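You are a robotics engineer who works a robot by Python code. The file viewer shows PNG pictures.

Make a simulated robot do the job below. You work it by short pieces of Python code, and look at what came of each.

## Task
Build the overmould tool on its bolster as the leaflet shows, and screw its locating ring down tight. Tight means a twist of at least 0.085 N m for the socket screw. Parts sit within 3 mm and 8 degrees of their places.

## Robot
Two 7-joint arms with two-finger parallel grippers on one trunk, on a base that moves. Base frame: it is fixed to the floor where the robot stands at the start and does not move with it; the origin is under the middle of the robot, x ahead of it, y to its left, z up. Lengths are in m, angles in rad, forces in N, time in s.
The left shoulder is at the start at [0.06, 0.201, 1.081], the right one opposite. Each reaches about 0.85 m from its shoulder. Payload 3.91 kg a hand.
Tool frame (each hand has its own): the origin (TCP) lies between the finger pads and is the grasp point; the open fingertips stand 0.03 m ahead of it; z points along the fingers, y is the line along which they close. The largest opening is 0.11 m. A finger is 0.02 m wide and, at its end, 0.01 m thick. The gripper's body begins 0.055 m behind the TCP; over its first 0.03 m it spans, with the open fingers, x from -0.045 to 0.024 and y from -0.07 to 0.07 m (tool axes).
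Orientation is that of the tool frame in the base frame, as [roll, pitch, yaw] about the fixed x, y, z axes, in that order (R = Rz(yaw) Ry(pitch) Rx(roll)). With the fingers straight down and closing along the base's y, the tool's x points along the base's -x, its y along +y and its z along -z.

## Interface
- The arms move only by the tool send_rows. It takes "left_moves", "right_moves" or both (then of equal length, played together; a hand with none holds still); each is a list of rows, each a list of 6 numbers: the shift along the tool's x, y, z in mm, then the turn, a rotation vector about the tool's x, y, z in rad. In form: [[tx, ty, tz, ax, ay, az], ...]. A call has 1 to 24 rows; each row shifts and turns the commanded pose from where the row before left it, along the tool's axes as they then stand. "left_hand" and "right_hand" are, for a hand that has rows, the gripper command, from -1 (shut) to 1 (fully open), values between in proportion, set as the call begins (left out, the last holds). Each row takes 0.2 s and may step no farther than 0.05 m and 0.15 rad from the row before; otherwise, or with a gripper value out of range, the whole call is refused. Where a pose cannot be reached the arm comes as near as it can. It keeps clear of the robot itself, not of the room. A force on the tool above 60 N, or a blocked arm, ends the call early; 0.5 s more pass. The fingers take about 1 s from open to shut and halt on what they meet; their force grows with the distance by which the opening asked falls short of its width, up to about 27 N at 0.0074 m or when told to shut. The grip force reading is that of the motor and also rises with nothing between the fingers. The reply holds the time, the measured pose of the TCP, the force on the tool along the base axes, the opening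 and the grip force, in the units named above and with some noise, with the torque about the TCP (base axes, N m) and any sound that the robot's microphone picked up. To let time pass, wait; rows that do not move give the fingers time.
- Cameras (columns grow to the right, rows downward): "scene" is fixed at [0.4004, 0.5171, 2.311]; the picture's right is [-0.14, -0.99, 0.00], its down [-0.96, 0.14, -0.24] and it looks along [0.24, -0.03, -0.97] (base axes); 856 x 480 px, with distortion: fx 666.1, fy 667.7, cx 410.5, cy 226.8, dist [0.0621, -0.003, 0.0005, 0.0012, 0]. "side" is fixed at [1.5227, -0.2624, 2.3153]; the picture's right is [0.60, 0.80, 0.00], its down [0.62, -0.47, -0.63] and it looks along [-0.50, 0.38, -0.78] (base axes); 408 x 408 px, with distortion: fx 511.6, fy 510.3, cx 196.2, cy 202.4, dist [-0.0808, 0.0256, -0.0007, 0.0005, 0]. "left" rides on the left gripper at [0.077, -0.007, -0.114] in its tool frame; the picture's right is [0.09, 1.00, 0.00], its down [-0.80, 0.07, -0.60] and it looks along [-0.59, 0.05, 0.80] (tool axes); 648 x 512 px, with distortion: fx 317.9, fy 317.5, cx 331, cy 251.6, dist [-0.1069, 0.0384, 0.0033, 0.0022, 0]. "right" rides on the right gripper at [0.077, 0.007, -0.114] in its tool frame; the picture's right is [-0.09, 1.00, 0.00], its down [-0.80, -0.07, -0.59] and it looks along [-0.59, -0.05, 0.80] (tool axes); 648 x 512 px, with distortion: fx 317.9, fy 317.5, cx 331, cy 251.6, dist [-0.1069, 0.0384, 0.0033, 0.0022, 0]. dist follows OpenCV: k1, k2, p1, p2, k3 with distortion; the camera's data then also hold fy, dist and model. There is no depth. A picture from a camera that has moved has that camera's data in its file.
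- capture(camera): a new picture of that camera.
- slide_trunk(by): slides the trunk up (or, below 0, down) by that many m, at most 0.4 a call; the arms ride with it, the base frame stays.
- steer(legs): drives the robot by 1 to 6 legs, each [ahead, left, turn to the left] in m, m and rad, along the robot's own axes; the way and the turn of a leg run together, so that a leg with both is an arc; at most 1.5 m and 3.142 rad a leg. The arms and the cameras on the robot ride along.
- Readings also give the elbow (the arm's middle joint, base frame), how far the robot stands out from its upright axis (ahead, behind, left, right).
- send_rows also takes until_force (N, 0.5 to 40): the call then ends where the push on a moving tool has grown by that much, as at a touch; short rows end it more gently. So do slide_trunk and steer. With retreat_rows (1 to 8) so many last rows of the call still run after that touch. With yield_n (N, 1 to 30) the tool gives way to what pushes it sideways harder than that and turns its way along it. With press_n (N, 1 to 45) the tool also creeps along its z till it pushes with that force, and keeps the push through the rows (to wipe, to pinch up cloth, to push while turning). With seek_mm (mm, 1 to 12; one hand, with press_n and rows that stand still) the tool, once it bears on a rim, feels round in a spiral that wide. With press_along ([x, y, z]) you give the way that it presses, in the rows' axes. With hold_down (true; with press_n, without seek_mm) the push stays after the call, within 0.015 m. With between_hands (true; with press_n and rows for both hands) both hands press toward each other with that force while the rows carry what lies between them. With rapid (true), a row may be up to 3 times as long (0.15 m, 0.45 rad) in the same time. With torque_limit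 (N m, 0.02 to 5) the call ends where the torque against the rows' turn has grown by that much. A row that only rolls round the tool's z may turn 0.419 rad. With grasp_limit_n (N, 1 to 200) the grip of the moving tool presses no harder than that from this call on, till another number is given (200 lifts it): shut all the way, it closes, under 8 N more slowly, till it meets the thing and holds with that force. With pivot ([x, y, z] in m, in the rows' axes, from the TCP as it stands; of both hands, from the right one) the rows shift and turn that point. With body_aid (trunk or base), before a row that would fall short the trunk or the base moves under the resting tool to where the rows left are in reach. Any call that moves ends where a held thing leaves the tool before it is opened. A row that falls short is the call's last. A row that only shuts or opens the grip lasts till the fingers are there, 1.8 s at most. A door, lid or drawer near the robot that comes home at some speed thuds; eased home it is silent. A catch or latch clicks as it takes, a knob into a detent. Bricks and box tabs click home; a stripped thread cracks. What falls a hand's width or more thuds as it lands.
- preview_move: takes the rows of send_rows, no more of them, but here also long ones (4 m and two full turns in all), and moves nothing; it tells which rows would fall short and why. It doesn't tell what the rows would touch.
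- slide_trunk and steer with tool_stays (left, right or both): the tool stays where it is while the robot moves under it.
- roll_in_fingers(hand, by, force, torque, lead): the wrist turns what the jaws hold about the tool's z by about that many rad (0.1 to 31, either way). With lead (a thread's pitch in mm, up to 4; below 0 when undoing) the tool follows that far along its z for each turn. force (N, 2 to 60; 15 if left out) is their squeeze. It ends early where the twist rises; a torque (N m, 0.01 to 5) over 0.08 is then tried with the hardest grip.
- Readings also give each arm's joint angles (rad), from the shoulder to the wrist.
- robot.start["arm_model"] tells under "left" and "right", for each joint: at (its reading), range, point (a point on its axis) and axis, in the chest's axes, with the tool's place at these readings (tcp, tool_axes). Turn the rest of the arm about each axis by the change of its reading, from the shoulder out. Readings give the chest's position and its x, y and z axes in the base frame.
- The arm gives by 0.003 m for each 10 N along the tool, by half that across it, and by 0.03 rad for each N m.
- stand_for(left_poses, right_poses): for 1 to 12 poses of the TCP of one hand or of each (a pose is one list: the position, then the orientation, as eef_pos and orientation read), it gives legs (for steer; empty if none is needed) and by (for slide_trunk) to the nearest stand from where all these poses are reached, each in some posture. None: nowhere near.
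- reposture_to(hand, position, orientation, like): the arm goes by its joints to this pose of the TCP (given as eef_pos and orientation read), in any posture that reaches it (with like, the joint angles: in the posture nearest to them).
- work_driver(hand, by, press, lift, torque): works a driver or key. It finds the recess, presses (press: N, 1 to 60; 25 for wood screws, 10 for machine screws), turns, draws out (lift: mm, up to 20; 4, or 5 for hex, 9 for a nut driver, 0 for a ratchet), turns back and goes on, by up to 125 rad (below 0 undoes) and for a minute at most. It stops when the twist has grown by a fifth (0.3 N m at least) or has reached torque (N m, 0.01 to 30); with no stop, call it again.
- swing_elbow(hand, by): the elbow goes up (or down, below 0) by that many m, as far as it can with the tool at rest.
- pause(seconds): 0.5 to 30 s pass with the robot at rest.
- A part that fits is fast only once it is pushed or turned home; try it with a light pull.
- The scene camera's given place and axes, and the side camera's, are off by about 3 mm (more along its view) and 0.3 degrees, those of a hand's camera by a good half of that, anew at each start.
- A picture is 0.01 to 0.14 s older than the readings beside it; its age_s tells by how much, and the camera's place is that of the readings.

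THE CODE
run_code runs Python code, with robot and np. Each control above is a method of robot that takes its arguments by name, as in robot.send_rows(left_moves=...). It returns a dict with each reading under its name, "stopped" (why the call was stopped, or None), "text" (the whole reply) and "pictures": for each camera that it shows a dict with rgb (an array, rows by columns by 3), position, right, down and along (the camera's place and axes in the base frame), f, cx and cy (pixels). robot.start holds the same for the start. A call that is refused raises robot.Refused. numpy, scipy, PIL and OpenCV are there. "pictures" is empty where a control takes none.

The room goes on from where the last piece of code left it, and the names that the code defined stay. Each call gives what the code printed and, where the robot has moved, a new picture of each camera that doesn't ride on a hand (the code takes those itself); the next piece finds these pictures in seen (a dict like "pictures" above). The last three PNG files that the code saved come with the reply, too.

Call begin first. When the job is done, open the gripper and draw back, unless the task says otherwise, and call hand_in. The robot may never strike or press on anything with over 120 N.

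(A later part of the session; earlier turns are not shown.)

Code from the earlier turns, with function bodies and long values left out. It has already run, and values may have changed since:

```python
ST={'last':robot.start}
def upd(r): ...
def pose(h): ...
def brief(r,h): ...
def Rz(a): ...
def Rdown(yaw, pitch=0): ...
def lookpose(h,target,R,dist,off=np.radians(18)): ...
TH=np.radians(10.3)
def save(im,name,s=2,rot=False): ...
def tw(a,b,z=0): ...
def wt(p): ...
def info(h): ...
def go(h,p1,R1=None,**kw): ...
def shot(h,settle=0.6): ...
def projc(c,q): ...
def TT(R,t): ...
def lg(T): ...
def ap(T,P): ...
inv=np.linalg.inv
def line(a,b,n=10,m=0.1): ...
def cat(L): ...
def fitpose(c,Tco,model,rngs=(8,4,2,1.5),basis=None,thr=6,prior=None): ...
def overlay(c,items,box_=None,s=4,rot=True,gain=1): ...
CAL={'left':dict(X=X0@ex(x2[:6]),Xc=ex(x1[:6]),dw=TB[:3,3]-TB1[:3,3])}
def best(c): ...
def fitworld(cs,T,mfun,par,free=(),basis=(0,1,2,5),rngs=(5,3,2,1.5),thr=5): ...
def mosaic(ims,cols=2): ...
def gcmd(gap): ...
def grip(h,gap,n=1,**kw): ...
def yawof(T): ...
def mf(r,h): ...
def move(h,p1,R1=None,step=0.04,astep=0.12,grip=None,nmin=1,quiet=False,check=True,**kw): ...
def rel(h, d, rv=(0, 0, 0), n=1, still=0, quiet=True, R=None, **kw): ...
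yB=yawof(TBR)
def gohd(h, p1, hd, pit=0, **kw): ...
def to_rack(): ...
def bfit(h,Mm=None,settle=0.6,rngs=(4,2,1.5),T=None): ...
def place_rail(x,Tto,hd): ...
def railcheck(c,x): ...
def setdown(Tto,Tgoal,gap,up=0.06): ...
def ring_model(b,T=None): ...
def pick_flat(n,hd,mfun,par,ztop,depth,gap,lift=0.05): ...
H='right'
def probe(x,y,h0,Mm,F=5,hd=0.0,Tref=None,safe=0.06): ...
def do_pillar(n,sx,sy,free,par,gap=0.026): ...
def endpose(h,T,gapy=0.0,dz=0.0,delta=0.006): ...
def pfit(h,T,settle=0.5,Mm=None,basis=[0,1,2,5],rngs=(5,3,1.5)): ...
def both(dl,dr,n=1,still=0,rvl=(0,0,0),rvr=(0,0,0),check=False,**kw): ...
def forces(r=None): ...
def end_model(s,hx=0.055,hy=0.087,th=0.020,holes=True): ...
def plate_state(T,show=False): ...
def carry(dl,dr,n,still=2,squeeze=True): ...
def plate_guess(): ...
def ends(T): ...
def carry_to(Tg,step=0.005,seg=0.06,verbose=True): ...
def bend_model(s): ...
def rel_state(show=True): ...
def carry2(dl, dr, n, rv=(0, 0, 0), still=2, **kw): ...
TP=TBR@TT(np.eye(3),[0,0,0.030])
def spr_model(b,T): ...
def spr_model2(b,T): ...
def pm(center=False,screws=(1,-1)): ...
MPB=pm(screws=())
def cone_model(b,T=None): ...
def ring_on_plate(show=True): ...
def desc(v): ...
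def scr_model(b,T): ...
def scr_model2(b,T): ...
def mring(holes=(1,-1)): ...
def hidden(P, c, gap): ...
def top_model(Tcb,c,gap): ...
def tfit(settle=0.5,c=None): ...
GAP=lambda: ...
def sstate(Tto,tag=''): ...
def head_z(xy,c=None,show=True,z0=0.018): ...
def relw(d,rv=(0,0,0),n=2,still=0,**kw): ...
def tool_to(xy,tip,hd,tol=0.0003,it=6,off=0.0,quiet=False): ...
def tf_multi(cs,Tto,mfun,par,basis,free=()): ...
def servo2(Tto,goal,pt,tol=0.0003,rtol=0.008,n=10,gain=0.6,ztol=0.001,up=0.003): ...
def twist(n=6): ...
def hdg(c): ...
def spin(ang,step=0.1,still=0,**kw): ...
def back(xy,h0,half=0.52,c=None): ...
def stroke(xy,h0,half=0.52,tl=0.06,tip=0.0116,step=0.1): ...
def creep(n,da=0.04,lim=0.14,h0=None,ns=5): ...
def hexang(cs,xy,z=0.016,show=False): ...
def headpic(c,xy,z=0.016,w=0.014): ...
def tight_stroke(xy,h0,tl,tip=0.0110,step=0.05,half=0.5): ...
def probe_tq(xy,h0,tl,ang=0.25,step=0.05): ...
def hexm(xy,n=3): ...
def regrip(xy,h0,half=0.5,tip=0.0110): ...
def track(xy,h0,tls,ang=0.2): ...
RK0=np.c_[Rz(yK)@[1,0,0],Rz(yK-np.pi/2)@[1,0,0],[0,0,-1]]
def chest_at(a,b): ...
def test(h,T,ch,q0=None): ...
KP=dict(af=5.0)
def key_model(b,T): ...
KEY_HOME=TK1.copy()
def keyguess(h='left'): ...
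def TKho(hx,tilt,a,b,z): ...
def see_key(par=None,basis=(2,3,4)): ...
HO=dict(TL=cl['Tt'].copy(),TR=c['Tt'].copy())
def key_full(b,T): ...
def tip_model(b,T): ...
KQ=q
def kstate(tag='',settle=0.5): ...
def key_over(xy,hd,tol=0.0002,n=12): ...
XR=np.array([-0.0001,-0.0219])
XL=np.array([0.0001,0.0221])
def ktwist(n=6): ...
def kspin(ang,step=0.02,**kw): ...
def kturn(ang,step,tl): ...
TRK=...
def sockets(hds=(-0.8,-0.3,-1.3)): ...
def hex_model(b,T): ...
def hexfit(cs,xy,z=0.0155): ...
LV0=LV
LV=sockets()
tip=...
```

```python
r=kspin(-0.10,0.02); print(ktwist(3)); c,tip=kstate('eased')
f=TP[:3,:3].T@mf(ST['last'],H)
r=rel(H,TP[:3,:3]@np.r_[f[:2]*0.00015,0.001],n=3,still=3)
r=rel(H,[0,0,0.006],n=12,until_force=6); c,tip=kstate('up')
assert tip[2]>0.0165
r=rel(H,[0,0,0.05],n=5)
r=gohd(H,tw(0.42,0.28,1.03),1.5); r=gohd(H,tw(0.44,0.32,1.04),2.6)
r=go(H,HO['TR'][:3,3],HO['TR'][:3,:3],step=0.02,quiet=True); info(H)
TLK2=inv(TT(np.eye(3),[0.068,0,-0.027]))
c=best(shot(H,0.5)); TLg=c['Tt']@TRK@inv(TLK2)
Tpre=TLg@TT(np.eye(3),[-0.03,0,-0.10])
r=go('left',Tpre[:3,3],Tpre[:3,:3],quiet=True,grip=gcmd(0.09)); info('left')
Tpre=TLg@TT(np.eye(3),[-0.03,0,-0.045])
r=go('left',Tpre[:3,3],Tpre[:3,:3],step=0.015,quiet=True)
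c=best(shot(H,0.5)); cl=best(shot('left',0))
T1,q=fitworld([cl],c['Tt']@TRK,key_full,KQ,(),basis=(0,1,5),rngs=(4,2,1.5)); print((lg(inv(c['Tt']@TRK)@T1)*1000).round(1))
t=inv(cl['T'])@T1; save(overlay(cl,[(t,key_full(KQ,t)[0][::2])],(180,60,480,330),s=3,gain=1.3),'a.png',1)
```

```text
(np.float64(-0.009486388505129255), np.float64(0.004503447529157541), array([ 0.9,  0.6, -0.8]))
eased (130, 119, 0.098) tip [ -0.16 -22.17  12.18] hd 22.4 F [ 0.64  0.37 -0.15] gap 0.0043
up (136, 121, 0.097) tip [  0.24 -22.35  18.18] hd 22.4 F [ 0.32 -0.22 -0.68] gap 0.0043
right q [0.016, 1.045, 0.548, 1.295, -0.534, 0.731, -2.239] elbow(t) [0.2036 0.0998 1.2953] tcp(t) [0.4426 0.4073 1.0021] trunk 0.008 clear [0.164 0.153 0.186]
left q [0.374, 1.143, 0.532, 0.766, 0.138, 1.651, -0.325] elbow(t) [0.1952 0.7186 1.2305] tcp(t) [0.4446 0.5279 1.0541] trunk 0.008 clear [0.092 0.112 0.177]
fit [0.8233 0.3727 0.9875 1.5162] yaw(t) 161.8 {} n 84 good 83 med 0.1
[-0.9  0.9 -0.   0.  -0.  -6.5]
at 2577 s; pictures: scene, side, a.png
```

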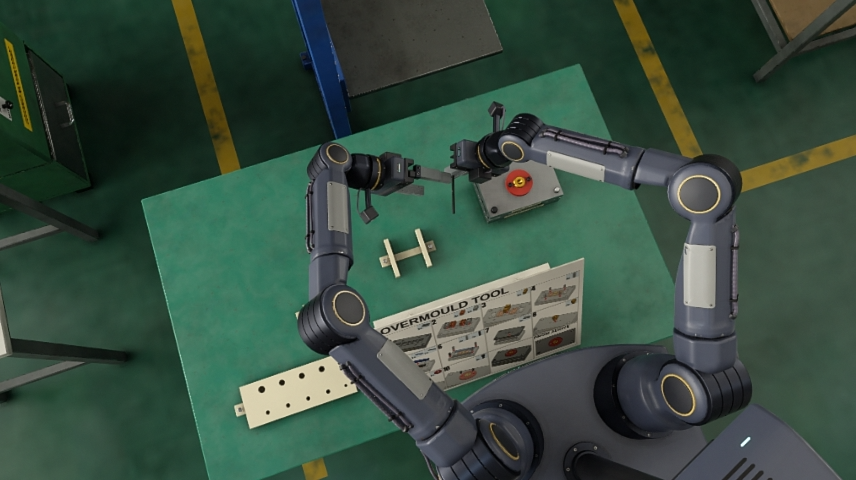

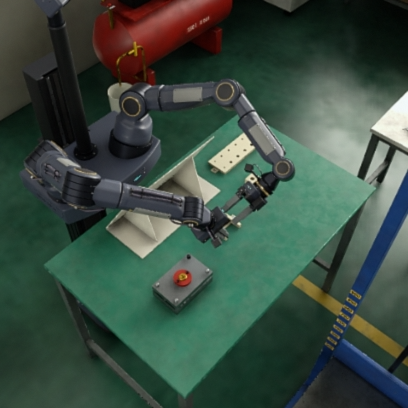

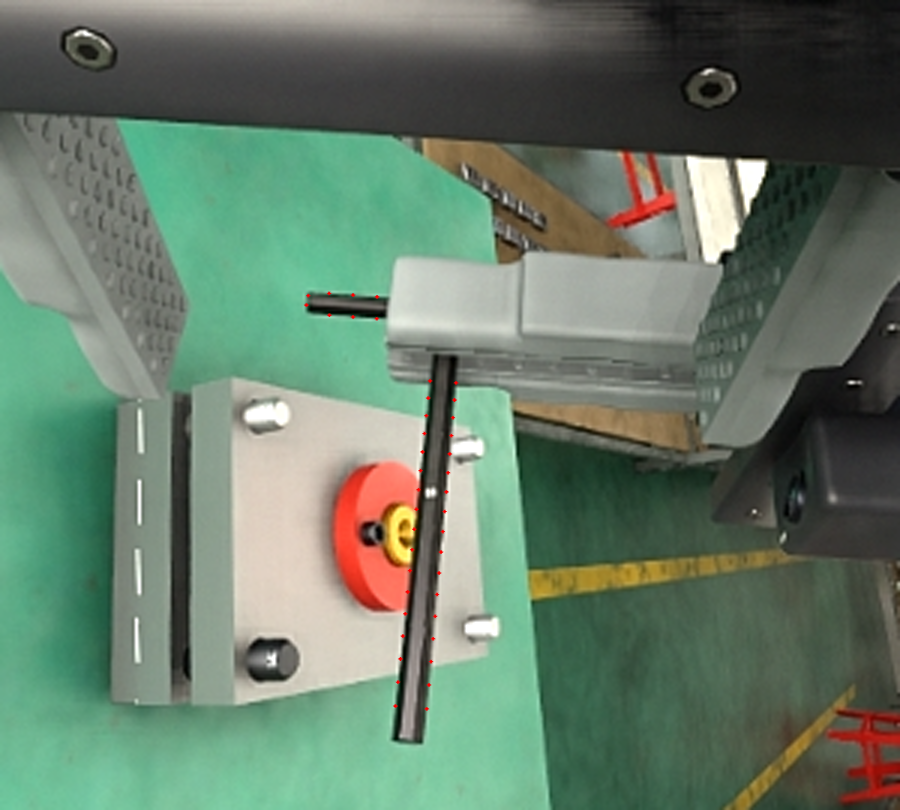

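```python
TLK2=inv(TT(np.eye(3),[0.068,0,-0.0265]))
TKw=T1.copy(); TLg=TKw@inv(TLK2)
Tp=TLg@TT(np.eye(3),[0,0,-0.04]); r=move('left',Tp[:3,3],Tp[:3,:3],step=0.012,quiet=True,grip=gcmd(0.02))
Tp=TLg@TT(np.eye(3),[0,0,-0.01]); r=move('left',Tp[:3,3],Tp[:3,:3],step=0.008,quiet=True)
for i in range(4):
    c=best(shot(H,0.5)); cl=best(shot('left',0)); Tk=c['Tt']@TRK
    T1,_=fitworld([cl],Tk,key_model,dict(KP,xr=((0.03,0.088),),yr=()),(),basis=(1,5),rngs=(3,2,1.5))
    E=lg(inv(T1@inv(TLK2))@cl['Tt']); print((E[:3]*1000).round(2),E[3:].round(4))
    if abs(E[1])<0.0005 and abs(E[2])<0.0007 and np.abs(E[3:]).max()<0.012 or i==3: break
    k=1 if i==0 else 0.7
    r=upd(robot.send_rows(left_moves=[[0,float(-E[1]*1000*k/4),float(-E[2]*1000*k/4)]+[float(v) for v in -E[3:]*(np.abs(E[3:])>0.005)/4]]*4))
t=inv(cl['T'])@T1; save(overlay(cl,[(t,key_model(KP,t)[0][::2])],(260,100,420,300),s=4,gain=1.3),'a.png',1)
```

```text
fit [0.8225 0.3728 0.9875 1.5161] yaw(t) 161.9 {} n 55 good 53 med 0.11
[ -1.89  -1.05 -11.33] [0.0011 0.0015 0.0032]
fit [0.8225 0.3728 0.9875 1.5158] yaw(t) 161.9 {} n 56 good 52 med 0.09
[-2.54  0.73  1.13] [-0.0005  0.0015  0.0041]
fit [0.8224 0.3727 0.9878 1.516 ] yaw(t) 161.9 {} n 55 good 53 med 0.07
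[-2.04  0.11 -0.29] [-0.0003  0.0021  0.0033]
at 2584 s; pictures: scene, side, a.png
```

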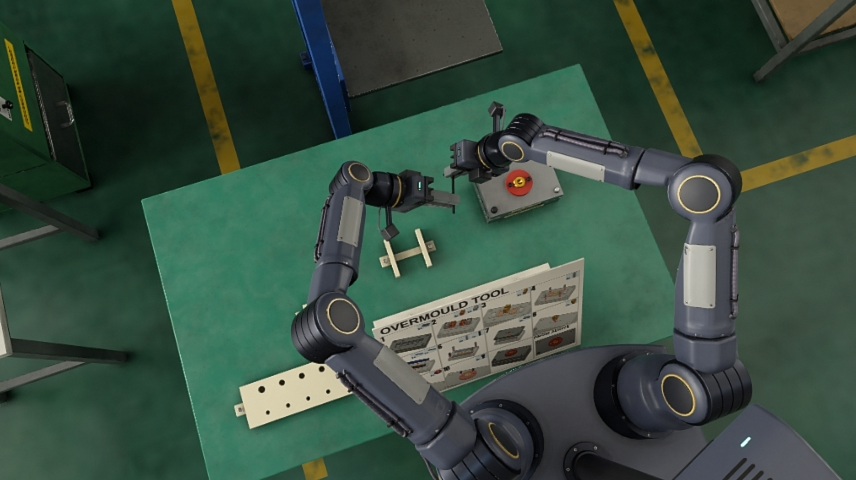

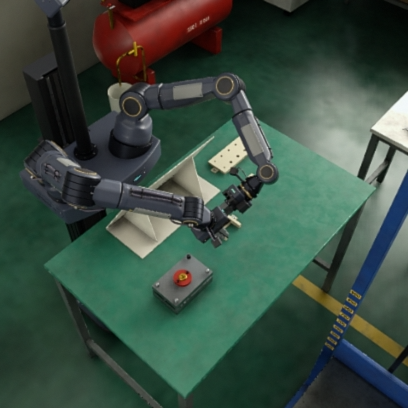

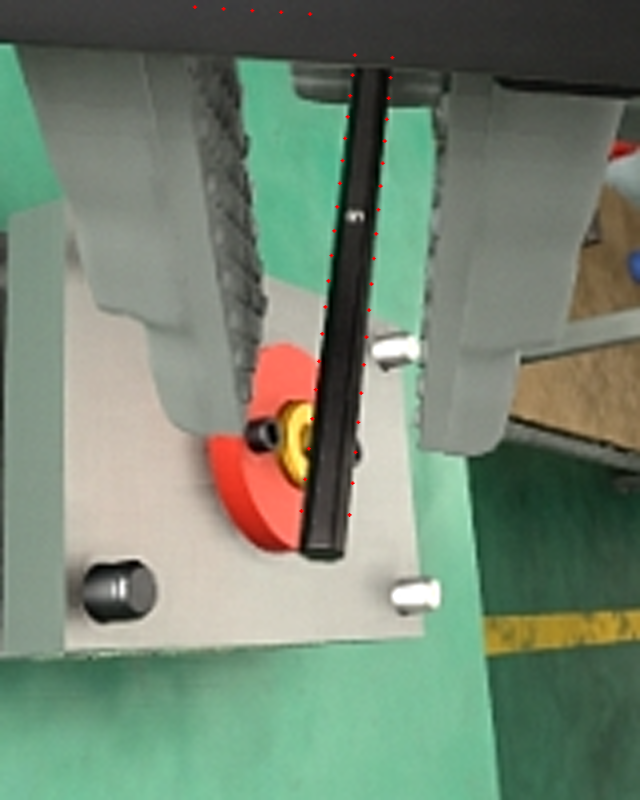

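```python
Xl=inv(CAL['left']['X'])
for x,z in ((0.0198,0.0282),(0.026,0.0268)):
    u=projc(cl,ap(Xl,np.array([[x,0,z+0.0025]])))[0]; print('predicted end row in crop',(300-u[1]-0.5)*4)
r=grip('left',0); r=upd(robot.pause(seconds=0.6)); print(mf(r,'left'),mf(r,'right'),r['left_finger_gap'],r['left_grasp_force'])
c=best(shot(H,0)); cl=best(shot('left',0)); TLK=inv(cl['Tt'])@c['Tt']@TRK; print(TLK.round(4))
assert 0.004<r['left_finger_gap']<0.0055 and r['left_grasp_force']>20
r=grip(H,0.02); r=upd(robot.pause(seconds=0.6))
c,T1,E=see_key()
r=upd(robot.send_rows(right_moves=[[0,0,-8,0,0,0]]*8,until_force=3)); brief(r,H); brief(r,'left')
c,T1,E=see_key(); t=inv(c['T'])@T1
save(overlay(c,[(t,key_model(KP,t)[0][::2])],(200,60,480,330),s=3),'a.png',1)
```

```text
predicted end row in crop 523.9873521680358
predicted end row in crop 568.5130287957902
left t 2584.4 pos [0.7604, 0.4043, 1.0015] ori [-2.107, -0.005, 3.002] F [0.9, 0.1, 0.0] T [0.0, 0.01, 0.01] gap 0.0045 gf 26.9  
[-0.05 -0.32 -0.05] [-0.2  -0.23 -0.47] 0.0045 27.7
[[ 1.     -0.0071 -0.003  -0.0661]
 [ 0.0071  1.      0.0001 -0.0005]
 [ 0.003  -0.0001  1.      0.0266]
 [ 0.      0.      0.      1.    ]]
right t 2585.8 pos [0.8189, 0.3647, 1.0023] ori [-2.608, 0.005, -0.14] F [0.7, -0.3, -0.9] T [0.03, -0.02, -0.03] gap 0.0204 gf 0.0  
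fit [0.8225 0.3724 0.9885 1.5341] yaw(t) 162.3 {} n 58 good 55 med 0.14
hand vs goal (tool axes) [ 1.43  0.31 -1.41] [ 0.0053 -0.0072  0.014 ] key vs guess [ -0.   -0.   -0.2   6.7 -13.4  -0. ]
right t 2590.0 pos [0.8157, 0.3302, 1.0585] ori [-2.608, 0.005, -0.14] F [0.2, -0.7, 0.2] T [-0.05, 0.0, 0.0] gap 0.0204 gf 0.0  
left t 2590.0 pos [0.7604, 0.4041, 1.0015] ori [-2.107, -0.005, 3.002] F [-0.5, 0.9, -0.9] T [-0.01, -0.02, -0.01] gap 0.0045 gf 27.2  
fit [0.8226 0.373  0.9888 1.5192] yaw(t) 162.0 {} n 66 good 54 med 0.14
hand vs goal (tool axes) [  4.21   0.48 -66.09] [-0.0037 -0.0074  0.0089] key vs guess [ 0.  -0.  -1.  -2.4 -7.6  0. ]
at 2590 s; pictures: scene, side, a.png
```

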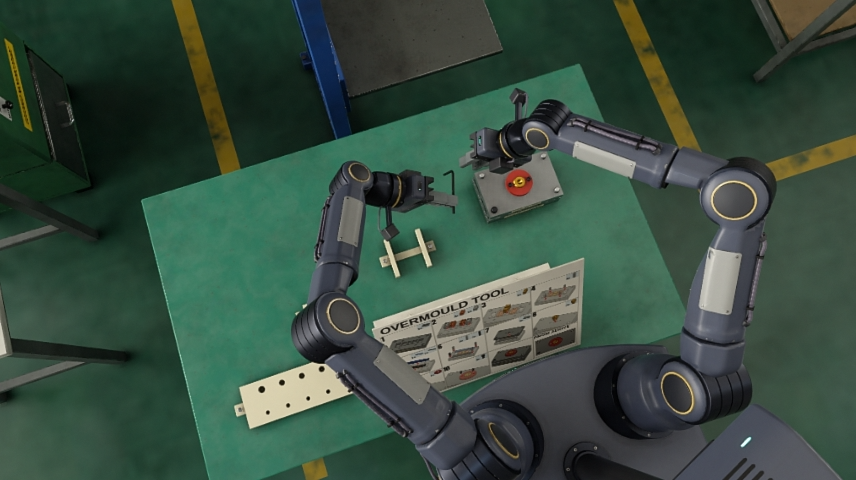

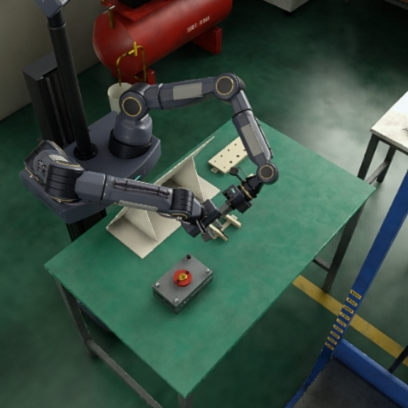

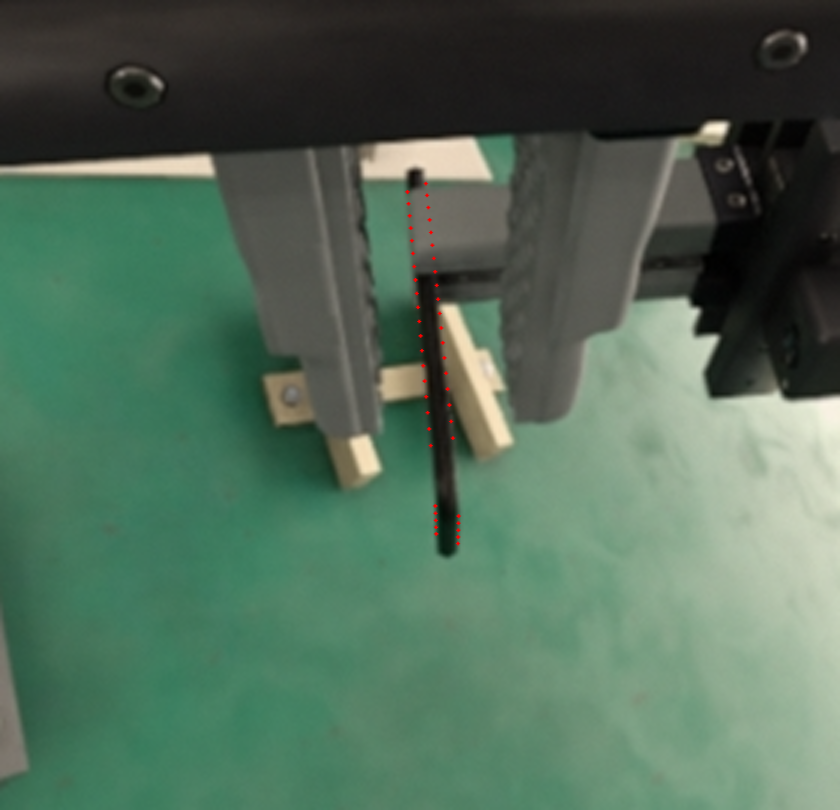

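```python
r=gohd(H,tw(0.43,0.25,1.08),2.4); r=gohd(H,tw(0.42,0.16,1.05),1.2); info(H)
Tg=KEY_HOME@inv(TLK)
r=go('left',Tg[:3,3]+[0,0,0.10],Tg[:3,:3],step=0.012,astep=0.06,quiet=True); info('left')
r=move('left',Tg[:3,3]+[0,0,0.007],Tg[:3,:3],step=0.008,quiet=True); info('left'); print(ST['last']['left_finger_gap'])
r=rel('left',[0,0,-0.011],n=22,until_force=2); r=upd(robot.pause(seconds=0.6)); print(r['left_eef_pos'],mf(r,'left'),Tg[:3,3])
```

```text
right q [-0.04, 0.738, 0.058, 1.29, -0.415, 1.175, -0.935] elbow(t) [0.1387 0.0882 1.3749] tcp(t) [0.4213 0.1626 1.0511] trunk 0.008 clear [0.21  0.229 0.151]
left q [-0.002, 1.232, 0.192, 0.778, -0.569, 1.223, -0.808] elbow(t) [0.2304 0.6046 1.2453] tcp(t) [0.5118 0.522  0.9289] trunk 0.008 clear [0.09  0.121 0.238]
left q [0.047, 1.391, 0.192, 0.738, -0.623, 1.093, -0.798] elbow(t) [0.2409 0.6035 1.1865] tcp(t) [0.5109 0.5206 0.8387] trunk 0.008 clear [0.045 0.072 0.264]
0.0045
  >> stopped in row 18 (left hand): the force on the tool changed by as much as was asked; the commanded pose now lies on the row's line, as far along as the tool got
[0.8651, 0.4912, 0.8303] [-0.11 -0.03 -0.06] [0.8667 0.4901 0.8293]
at 2608 s; pictures: scene, side
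```

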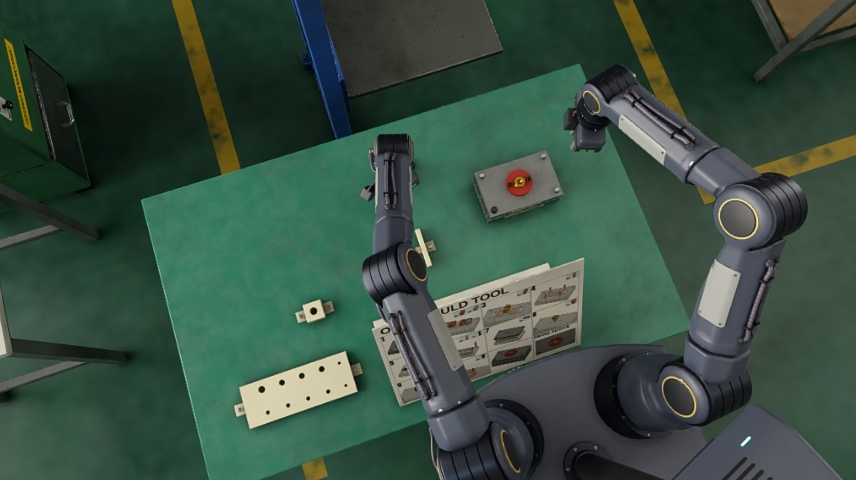

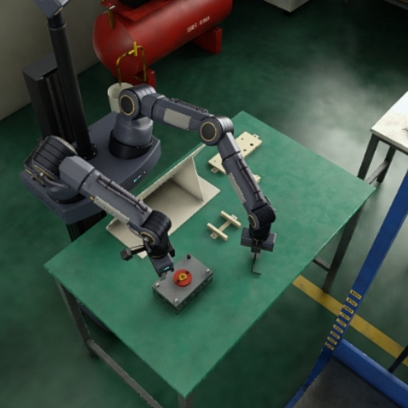

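```python
r=grip('left',0.02); r=rel('left',[0,0,0.05],n=5)
r=go('left',pose('left')[0]+[0,0,0.02]-RK0[:,0]*0.025,quiet=True,grip=gcmd(0.07))
cl=best(shot('left',0.6)); T1,_=fitworld([cl],KEY_HOME,key_model,KP,(),basis=(0,1,5),rngs=(6,3,1.5)); print('key vs home',(lg(inv(KEY_HOME)@T1)*1000).round(1))
r=gohd('left',tw(0.45,0.55,1.0),-1.1)
# side view of the tool from the left
R=Rdown(TH-1.57,0.75); pp=lookpose('left',ap(TP,[0,0,0.0]),R,0.27,np.radians(18)); print(wt(pp))
r=go('left',pp,R,quiet=True,grip=1.0); info('left')
cl=best(shot('left',0.6)); save(overlay(cl,[],(150,40,500,300),s=3.2),'a.png',1)
r=gohd('left',tw(0.40,0.62,1.08),-0.6)
r=gohd(H,ap(TP,[0.0,0,0.10]),yB-TH,grip=1.0); TRG=ring_on_plate(False)
c=bfit(H,MPB,T=TP); print('plate vs nominal',(lg(inv(TP)@c['T']@c['Tcb'])*1000).round(1))
save(overlay(c,[],(150,80,520,370),s=3),'b.png',1)
```

```text
left t 2608.6 pos [0.8654, 0.4913, 0.8303] ori [3.137, -0.004, 2.226] F [0.5, -0.3, 0.1] T [0.0, 0.0, 0.02] gap 0.0199 gf 0.1  
fit [0.9079 0.4364 0.8025 0.    ] yaw(t) 117.0 {} n 86 good 86 med 0.08
key vs home [-1.7  0.4  0.   0.   0.  -0.5]
[0.4163 0.3633 0.9602]
left q [0.302, 1.14, 0.705, 1.353, -0.332, 0.771, -1.299] elbow(t) [0.2046 0.7007 1.2366] tcp(t) [0.4156 0.3646 0.9625] trunk 0.009 clear [0.091 0.095 0.136]
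fit [ 0.     -0.      0.01    0.0723] yaw(t) -6.2 {} n 97 good 72 med 0.2
(104, 94, 0.086) ring [ 0.02 -0.01 10.  ] 0.0723
plate vs nominal [ 0.3 -0.2  0.6  0.   0.  -5.6]
at 2622 s; pictures: scene, side, a.png, b.png
```

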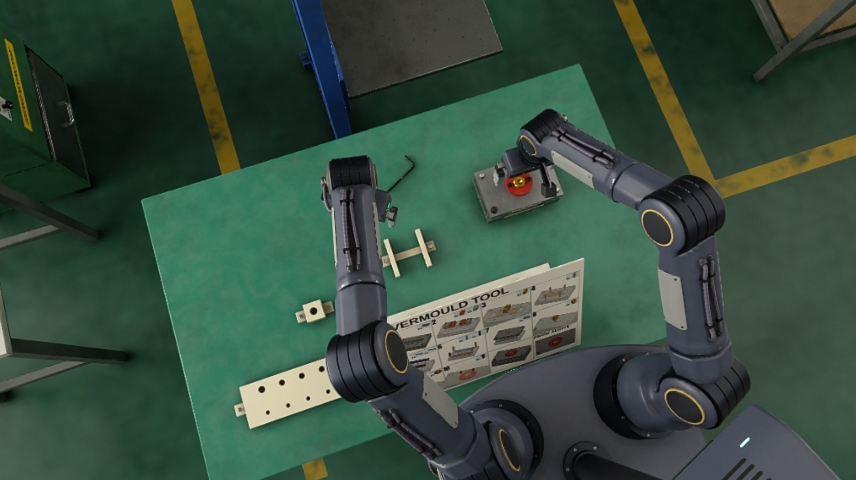

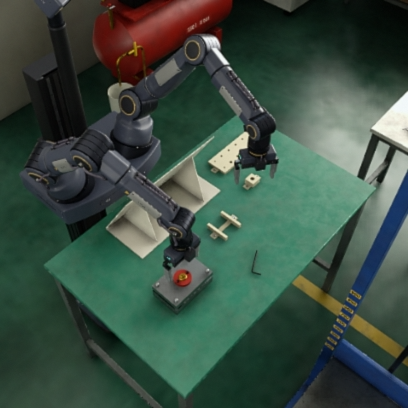

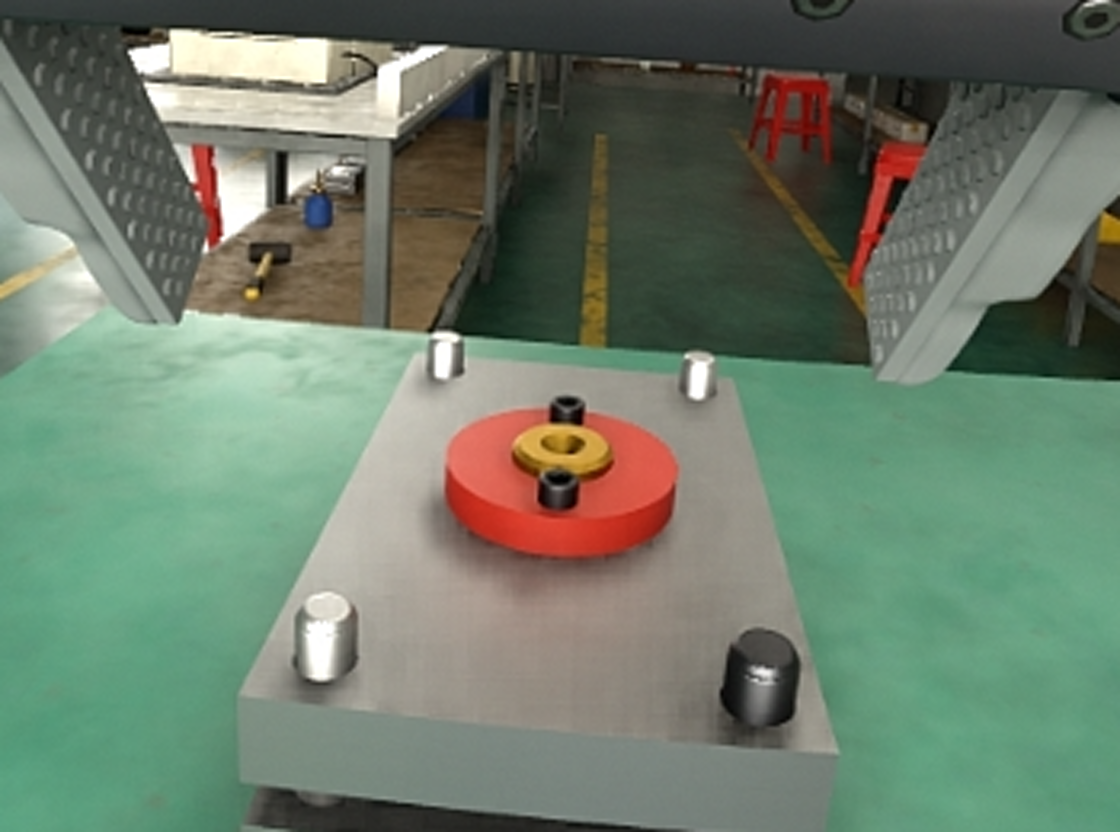

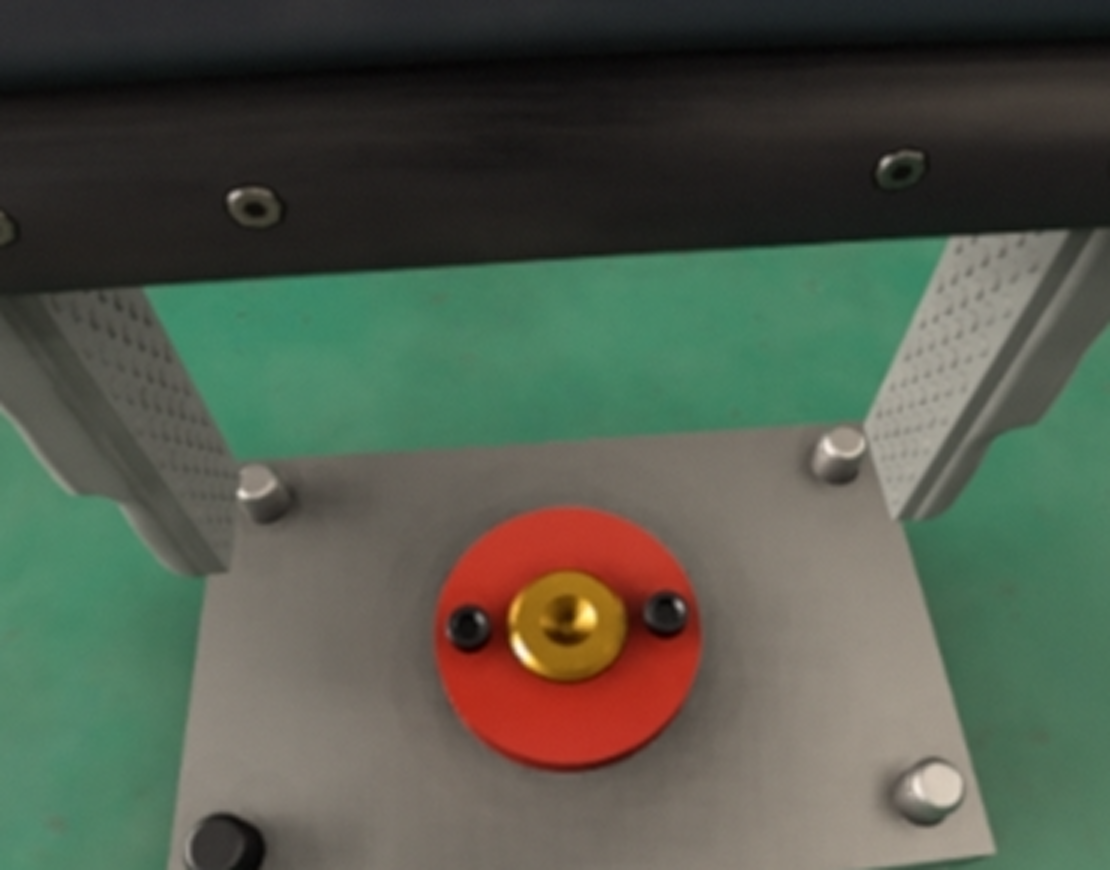

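```python
r=gohd(H,tw(0.40,0.20,1.05),0.0); r=gohd(H,tw(0.33,-0.02,1.14),0.0,grip=1.0); info(H)
r=gohd('left',tw(0.30,0.82,1.15),0.0,grip=1.0); info('left')
r=upd(robot.pause(seconds=2))
now=robot.capture(camera='scene')['pictures']['scene']['rgb']; st0=robot.start['pictures']['scene']['rgb']
save(np.vstack([st0[40:470,120:720],now[40:470,120:720]]),'a.png',1.6)
```

```text
right q [0.021, 0.38, -0.298, 1.381, -0.234, 1.299, -0.237] elbow(t) [0.0362 0.0527 1.4314] tcp(t) [ 0.3311 -0.0189  1.139 ] trunk 0.009 clear [0.224 0.333 0.238]
left q [0.389, 0.332, -0.023, 1.319, -0.316, 1.356, -0.361] elbow(t) [0.0114 0.7166 1.4219] tcp(t) [0.297  0.8221 1.1502] trunk 0.009 clear [0.214 0.274 0.142]
at 2629 s; pictures: scene, side, a.png
```

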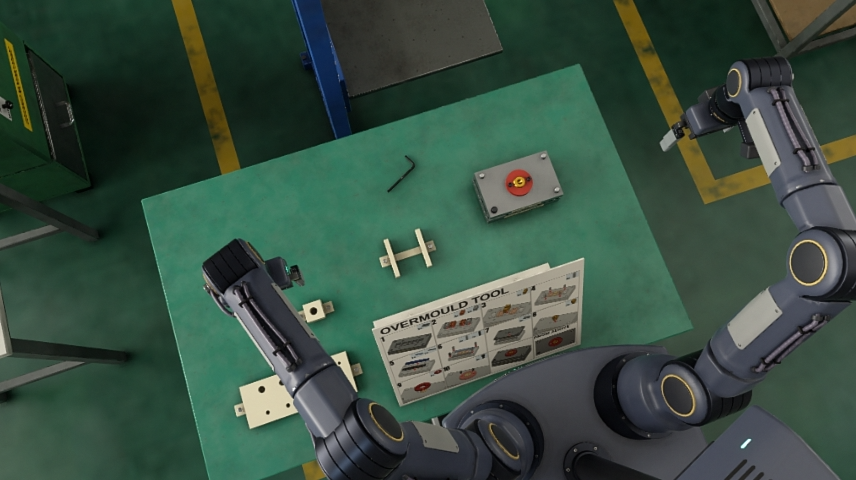

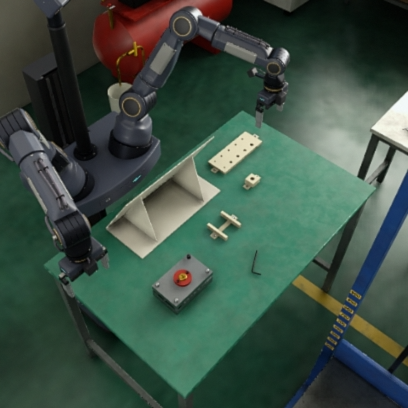

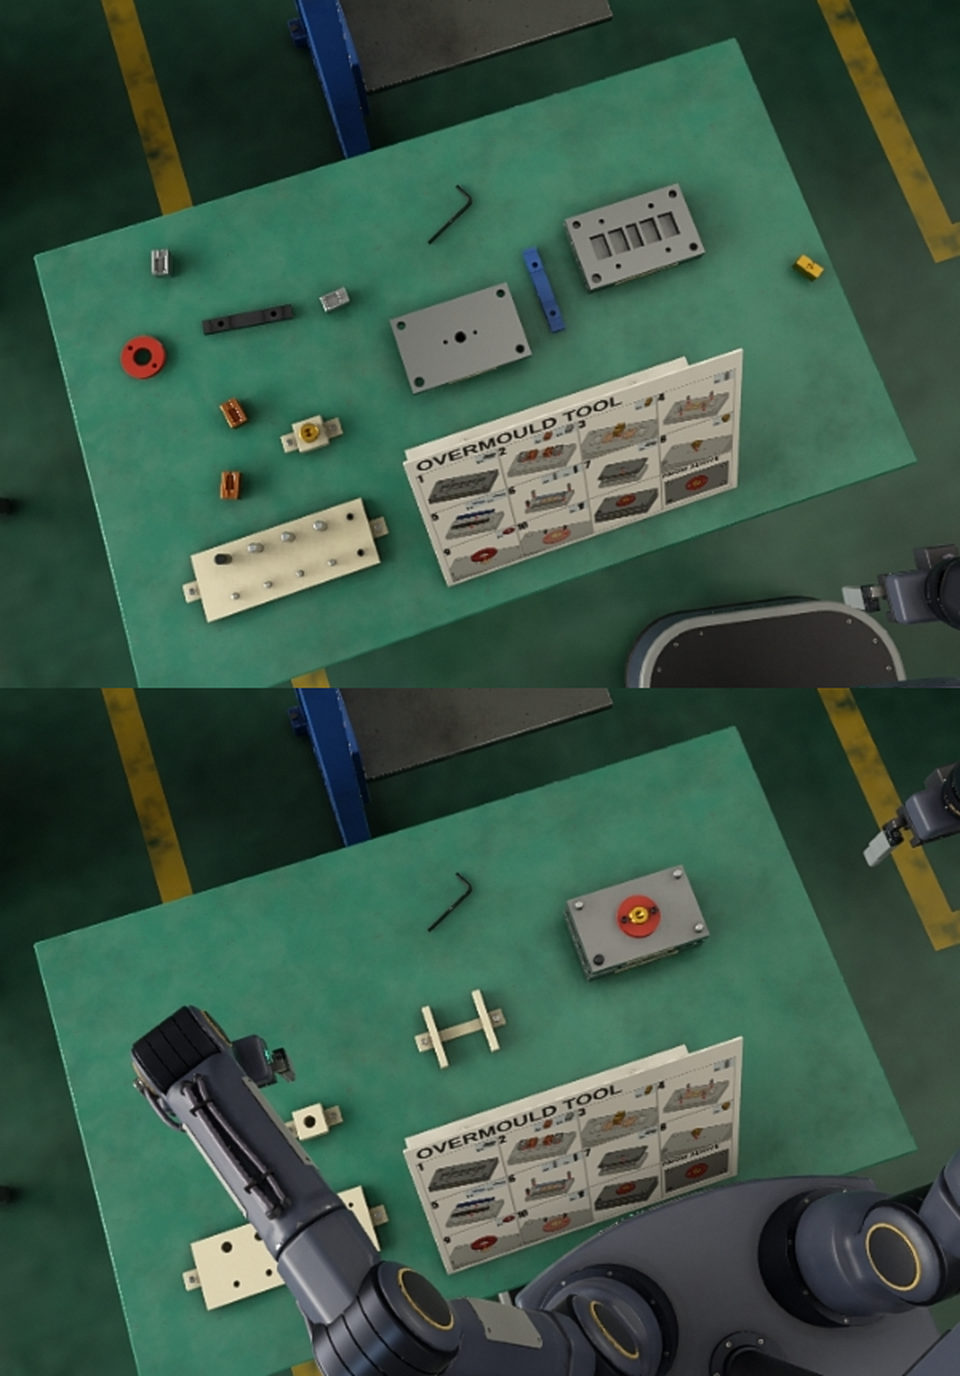

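Request:
hand_in()

```text
Handed in.
```

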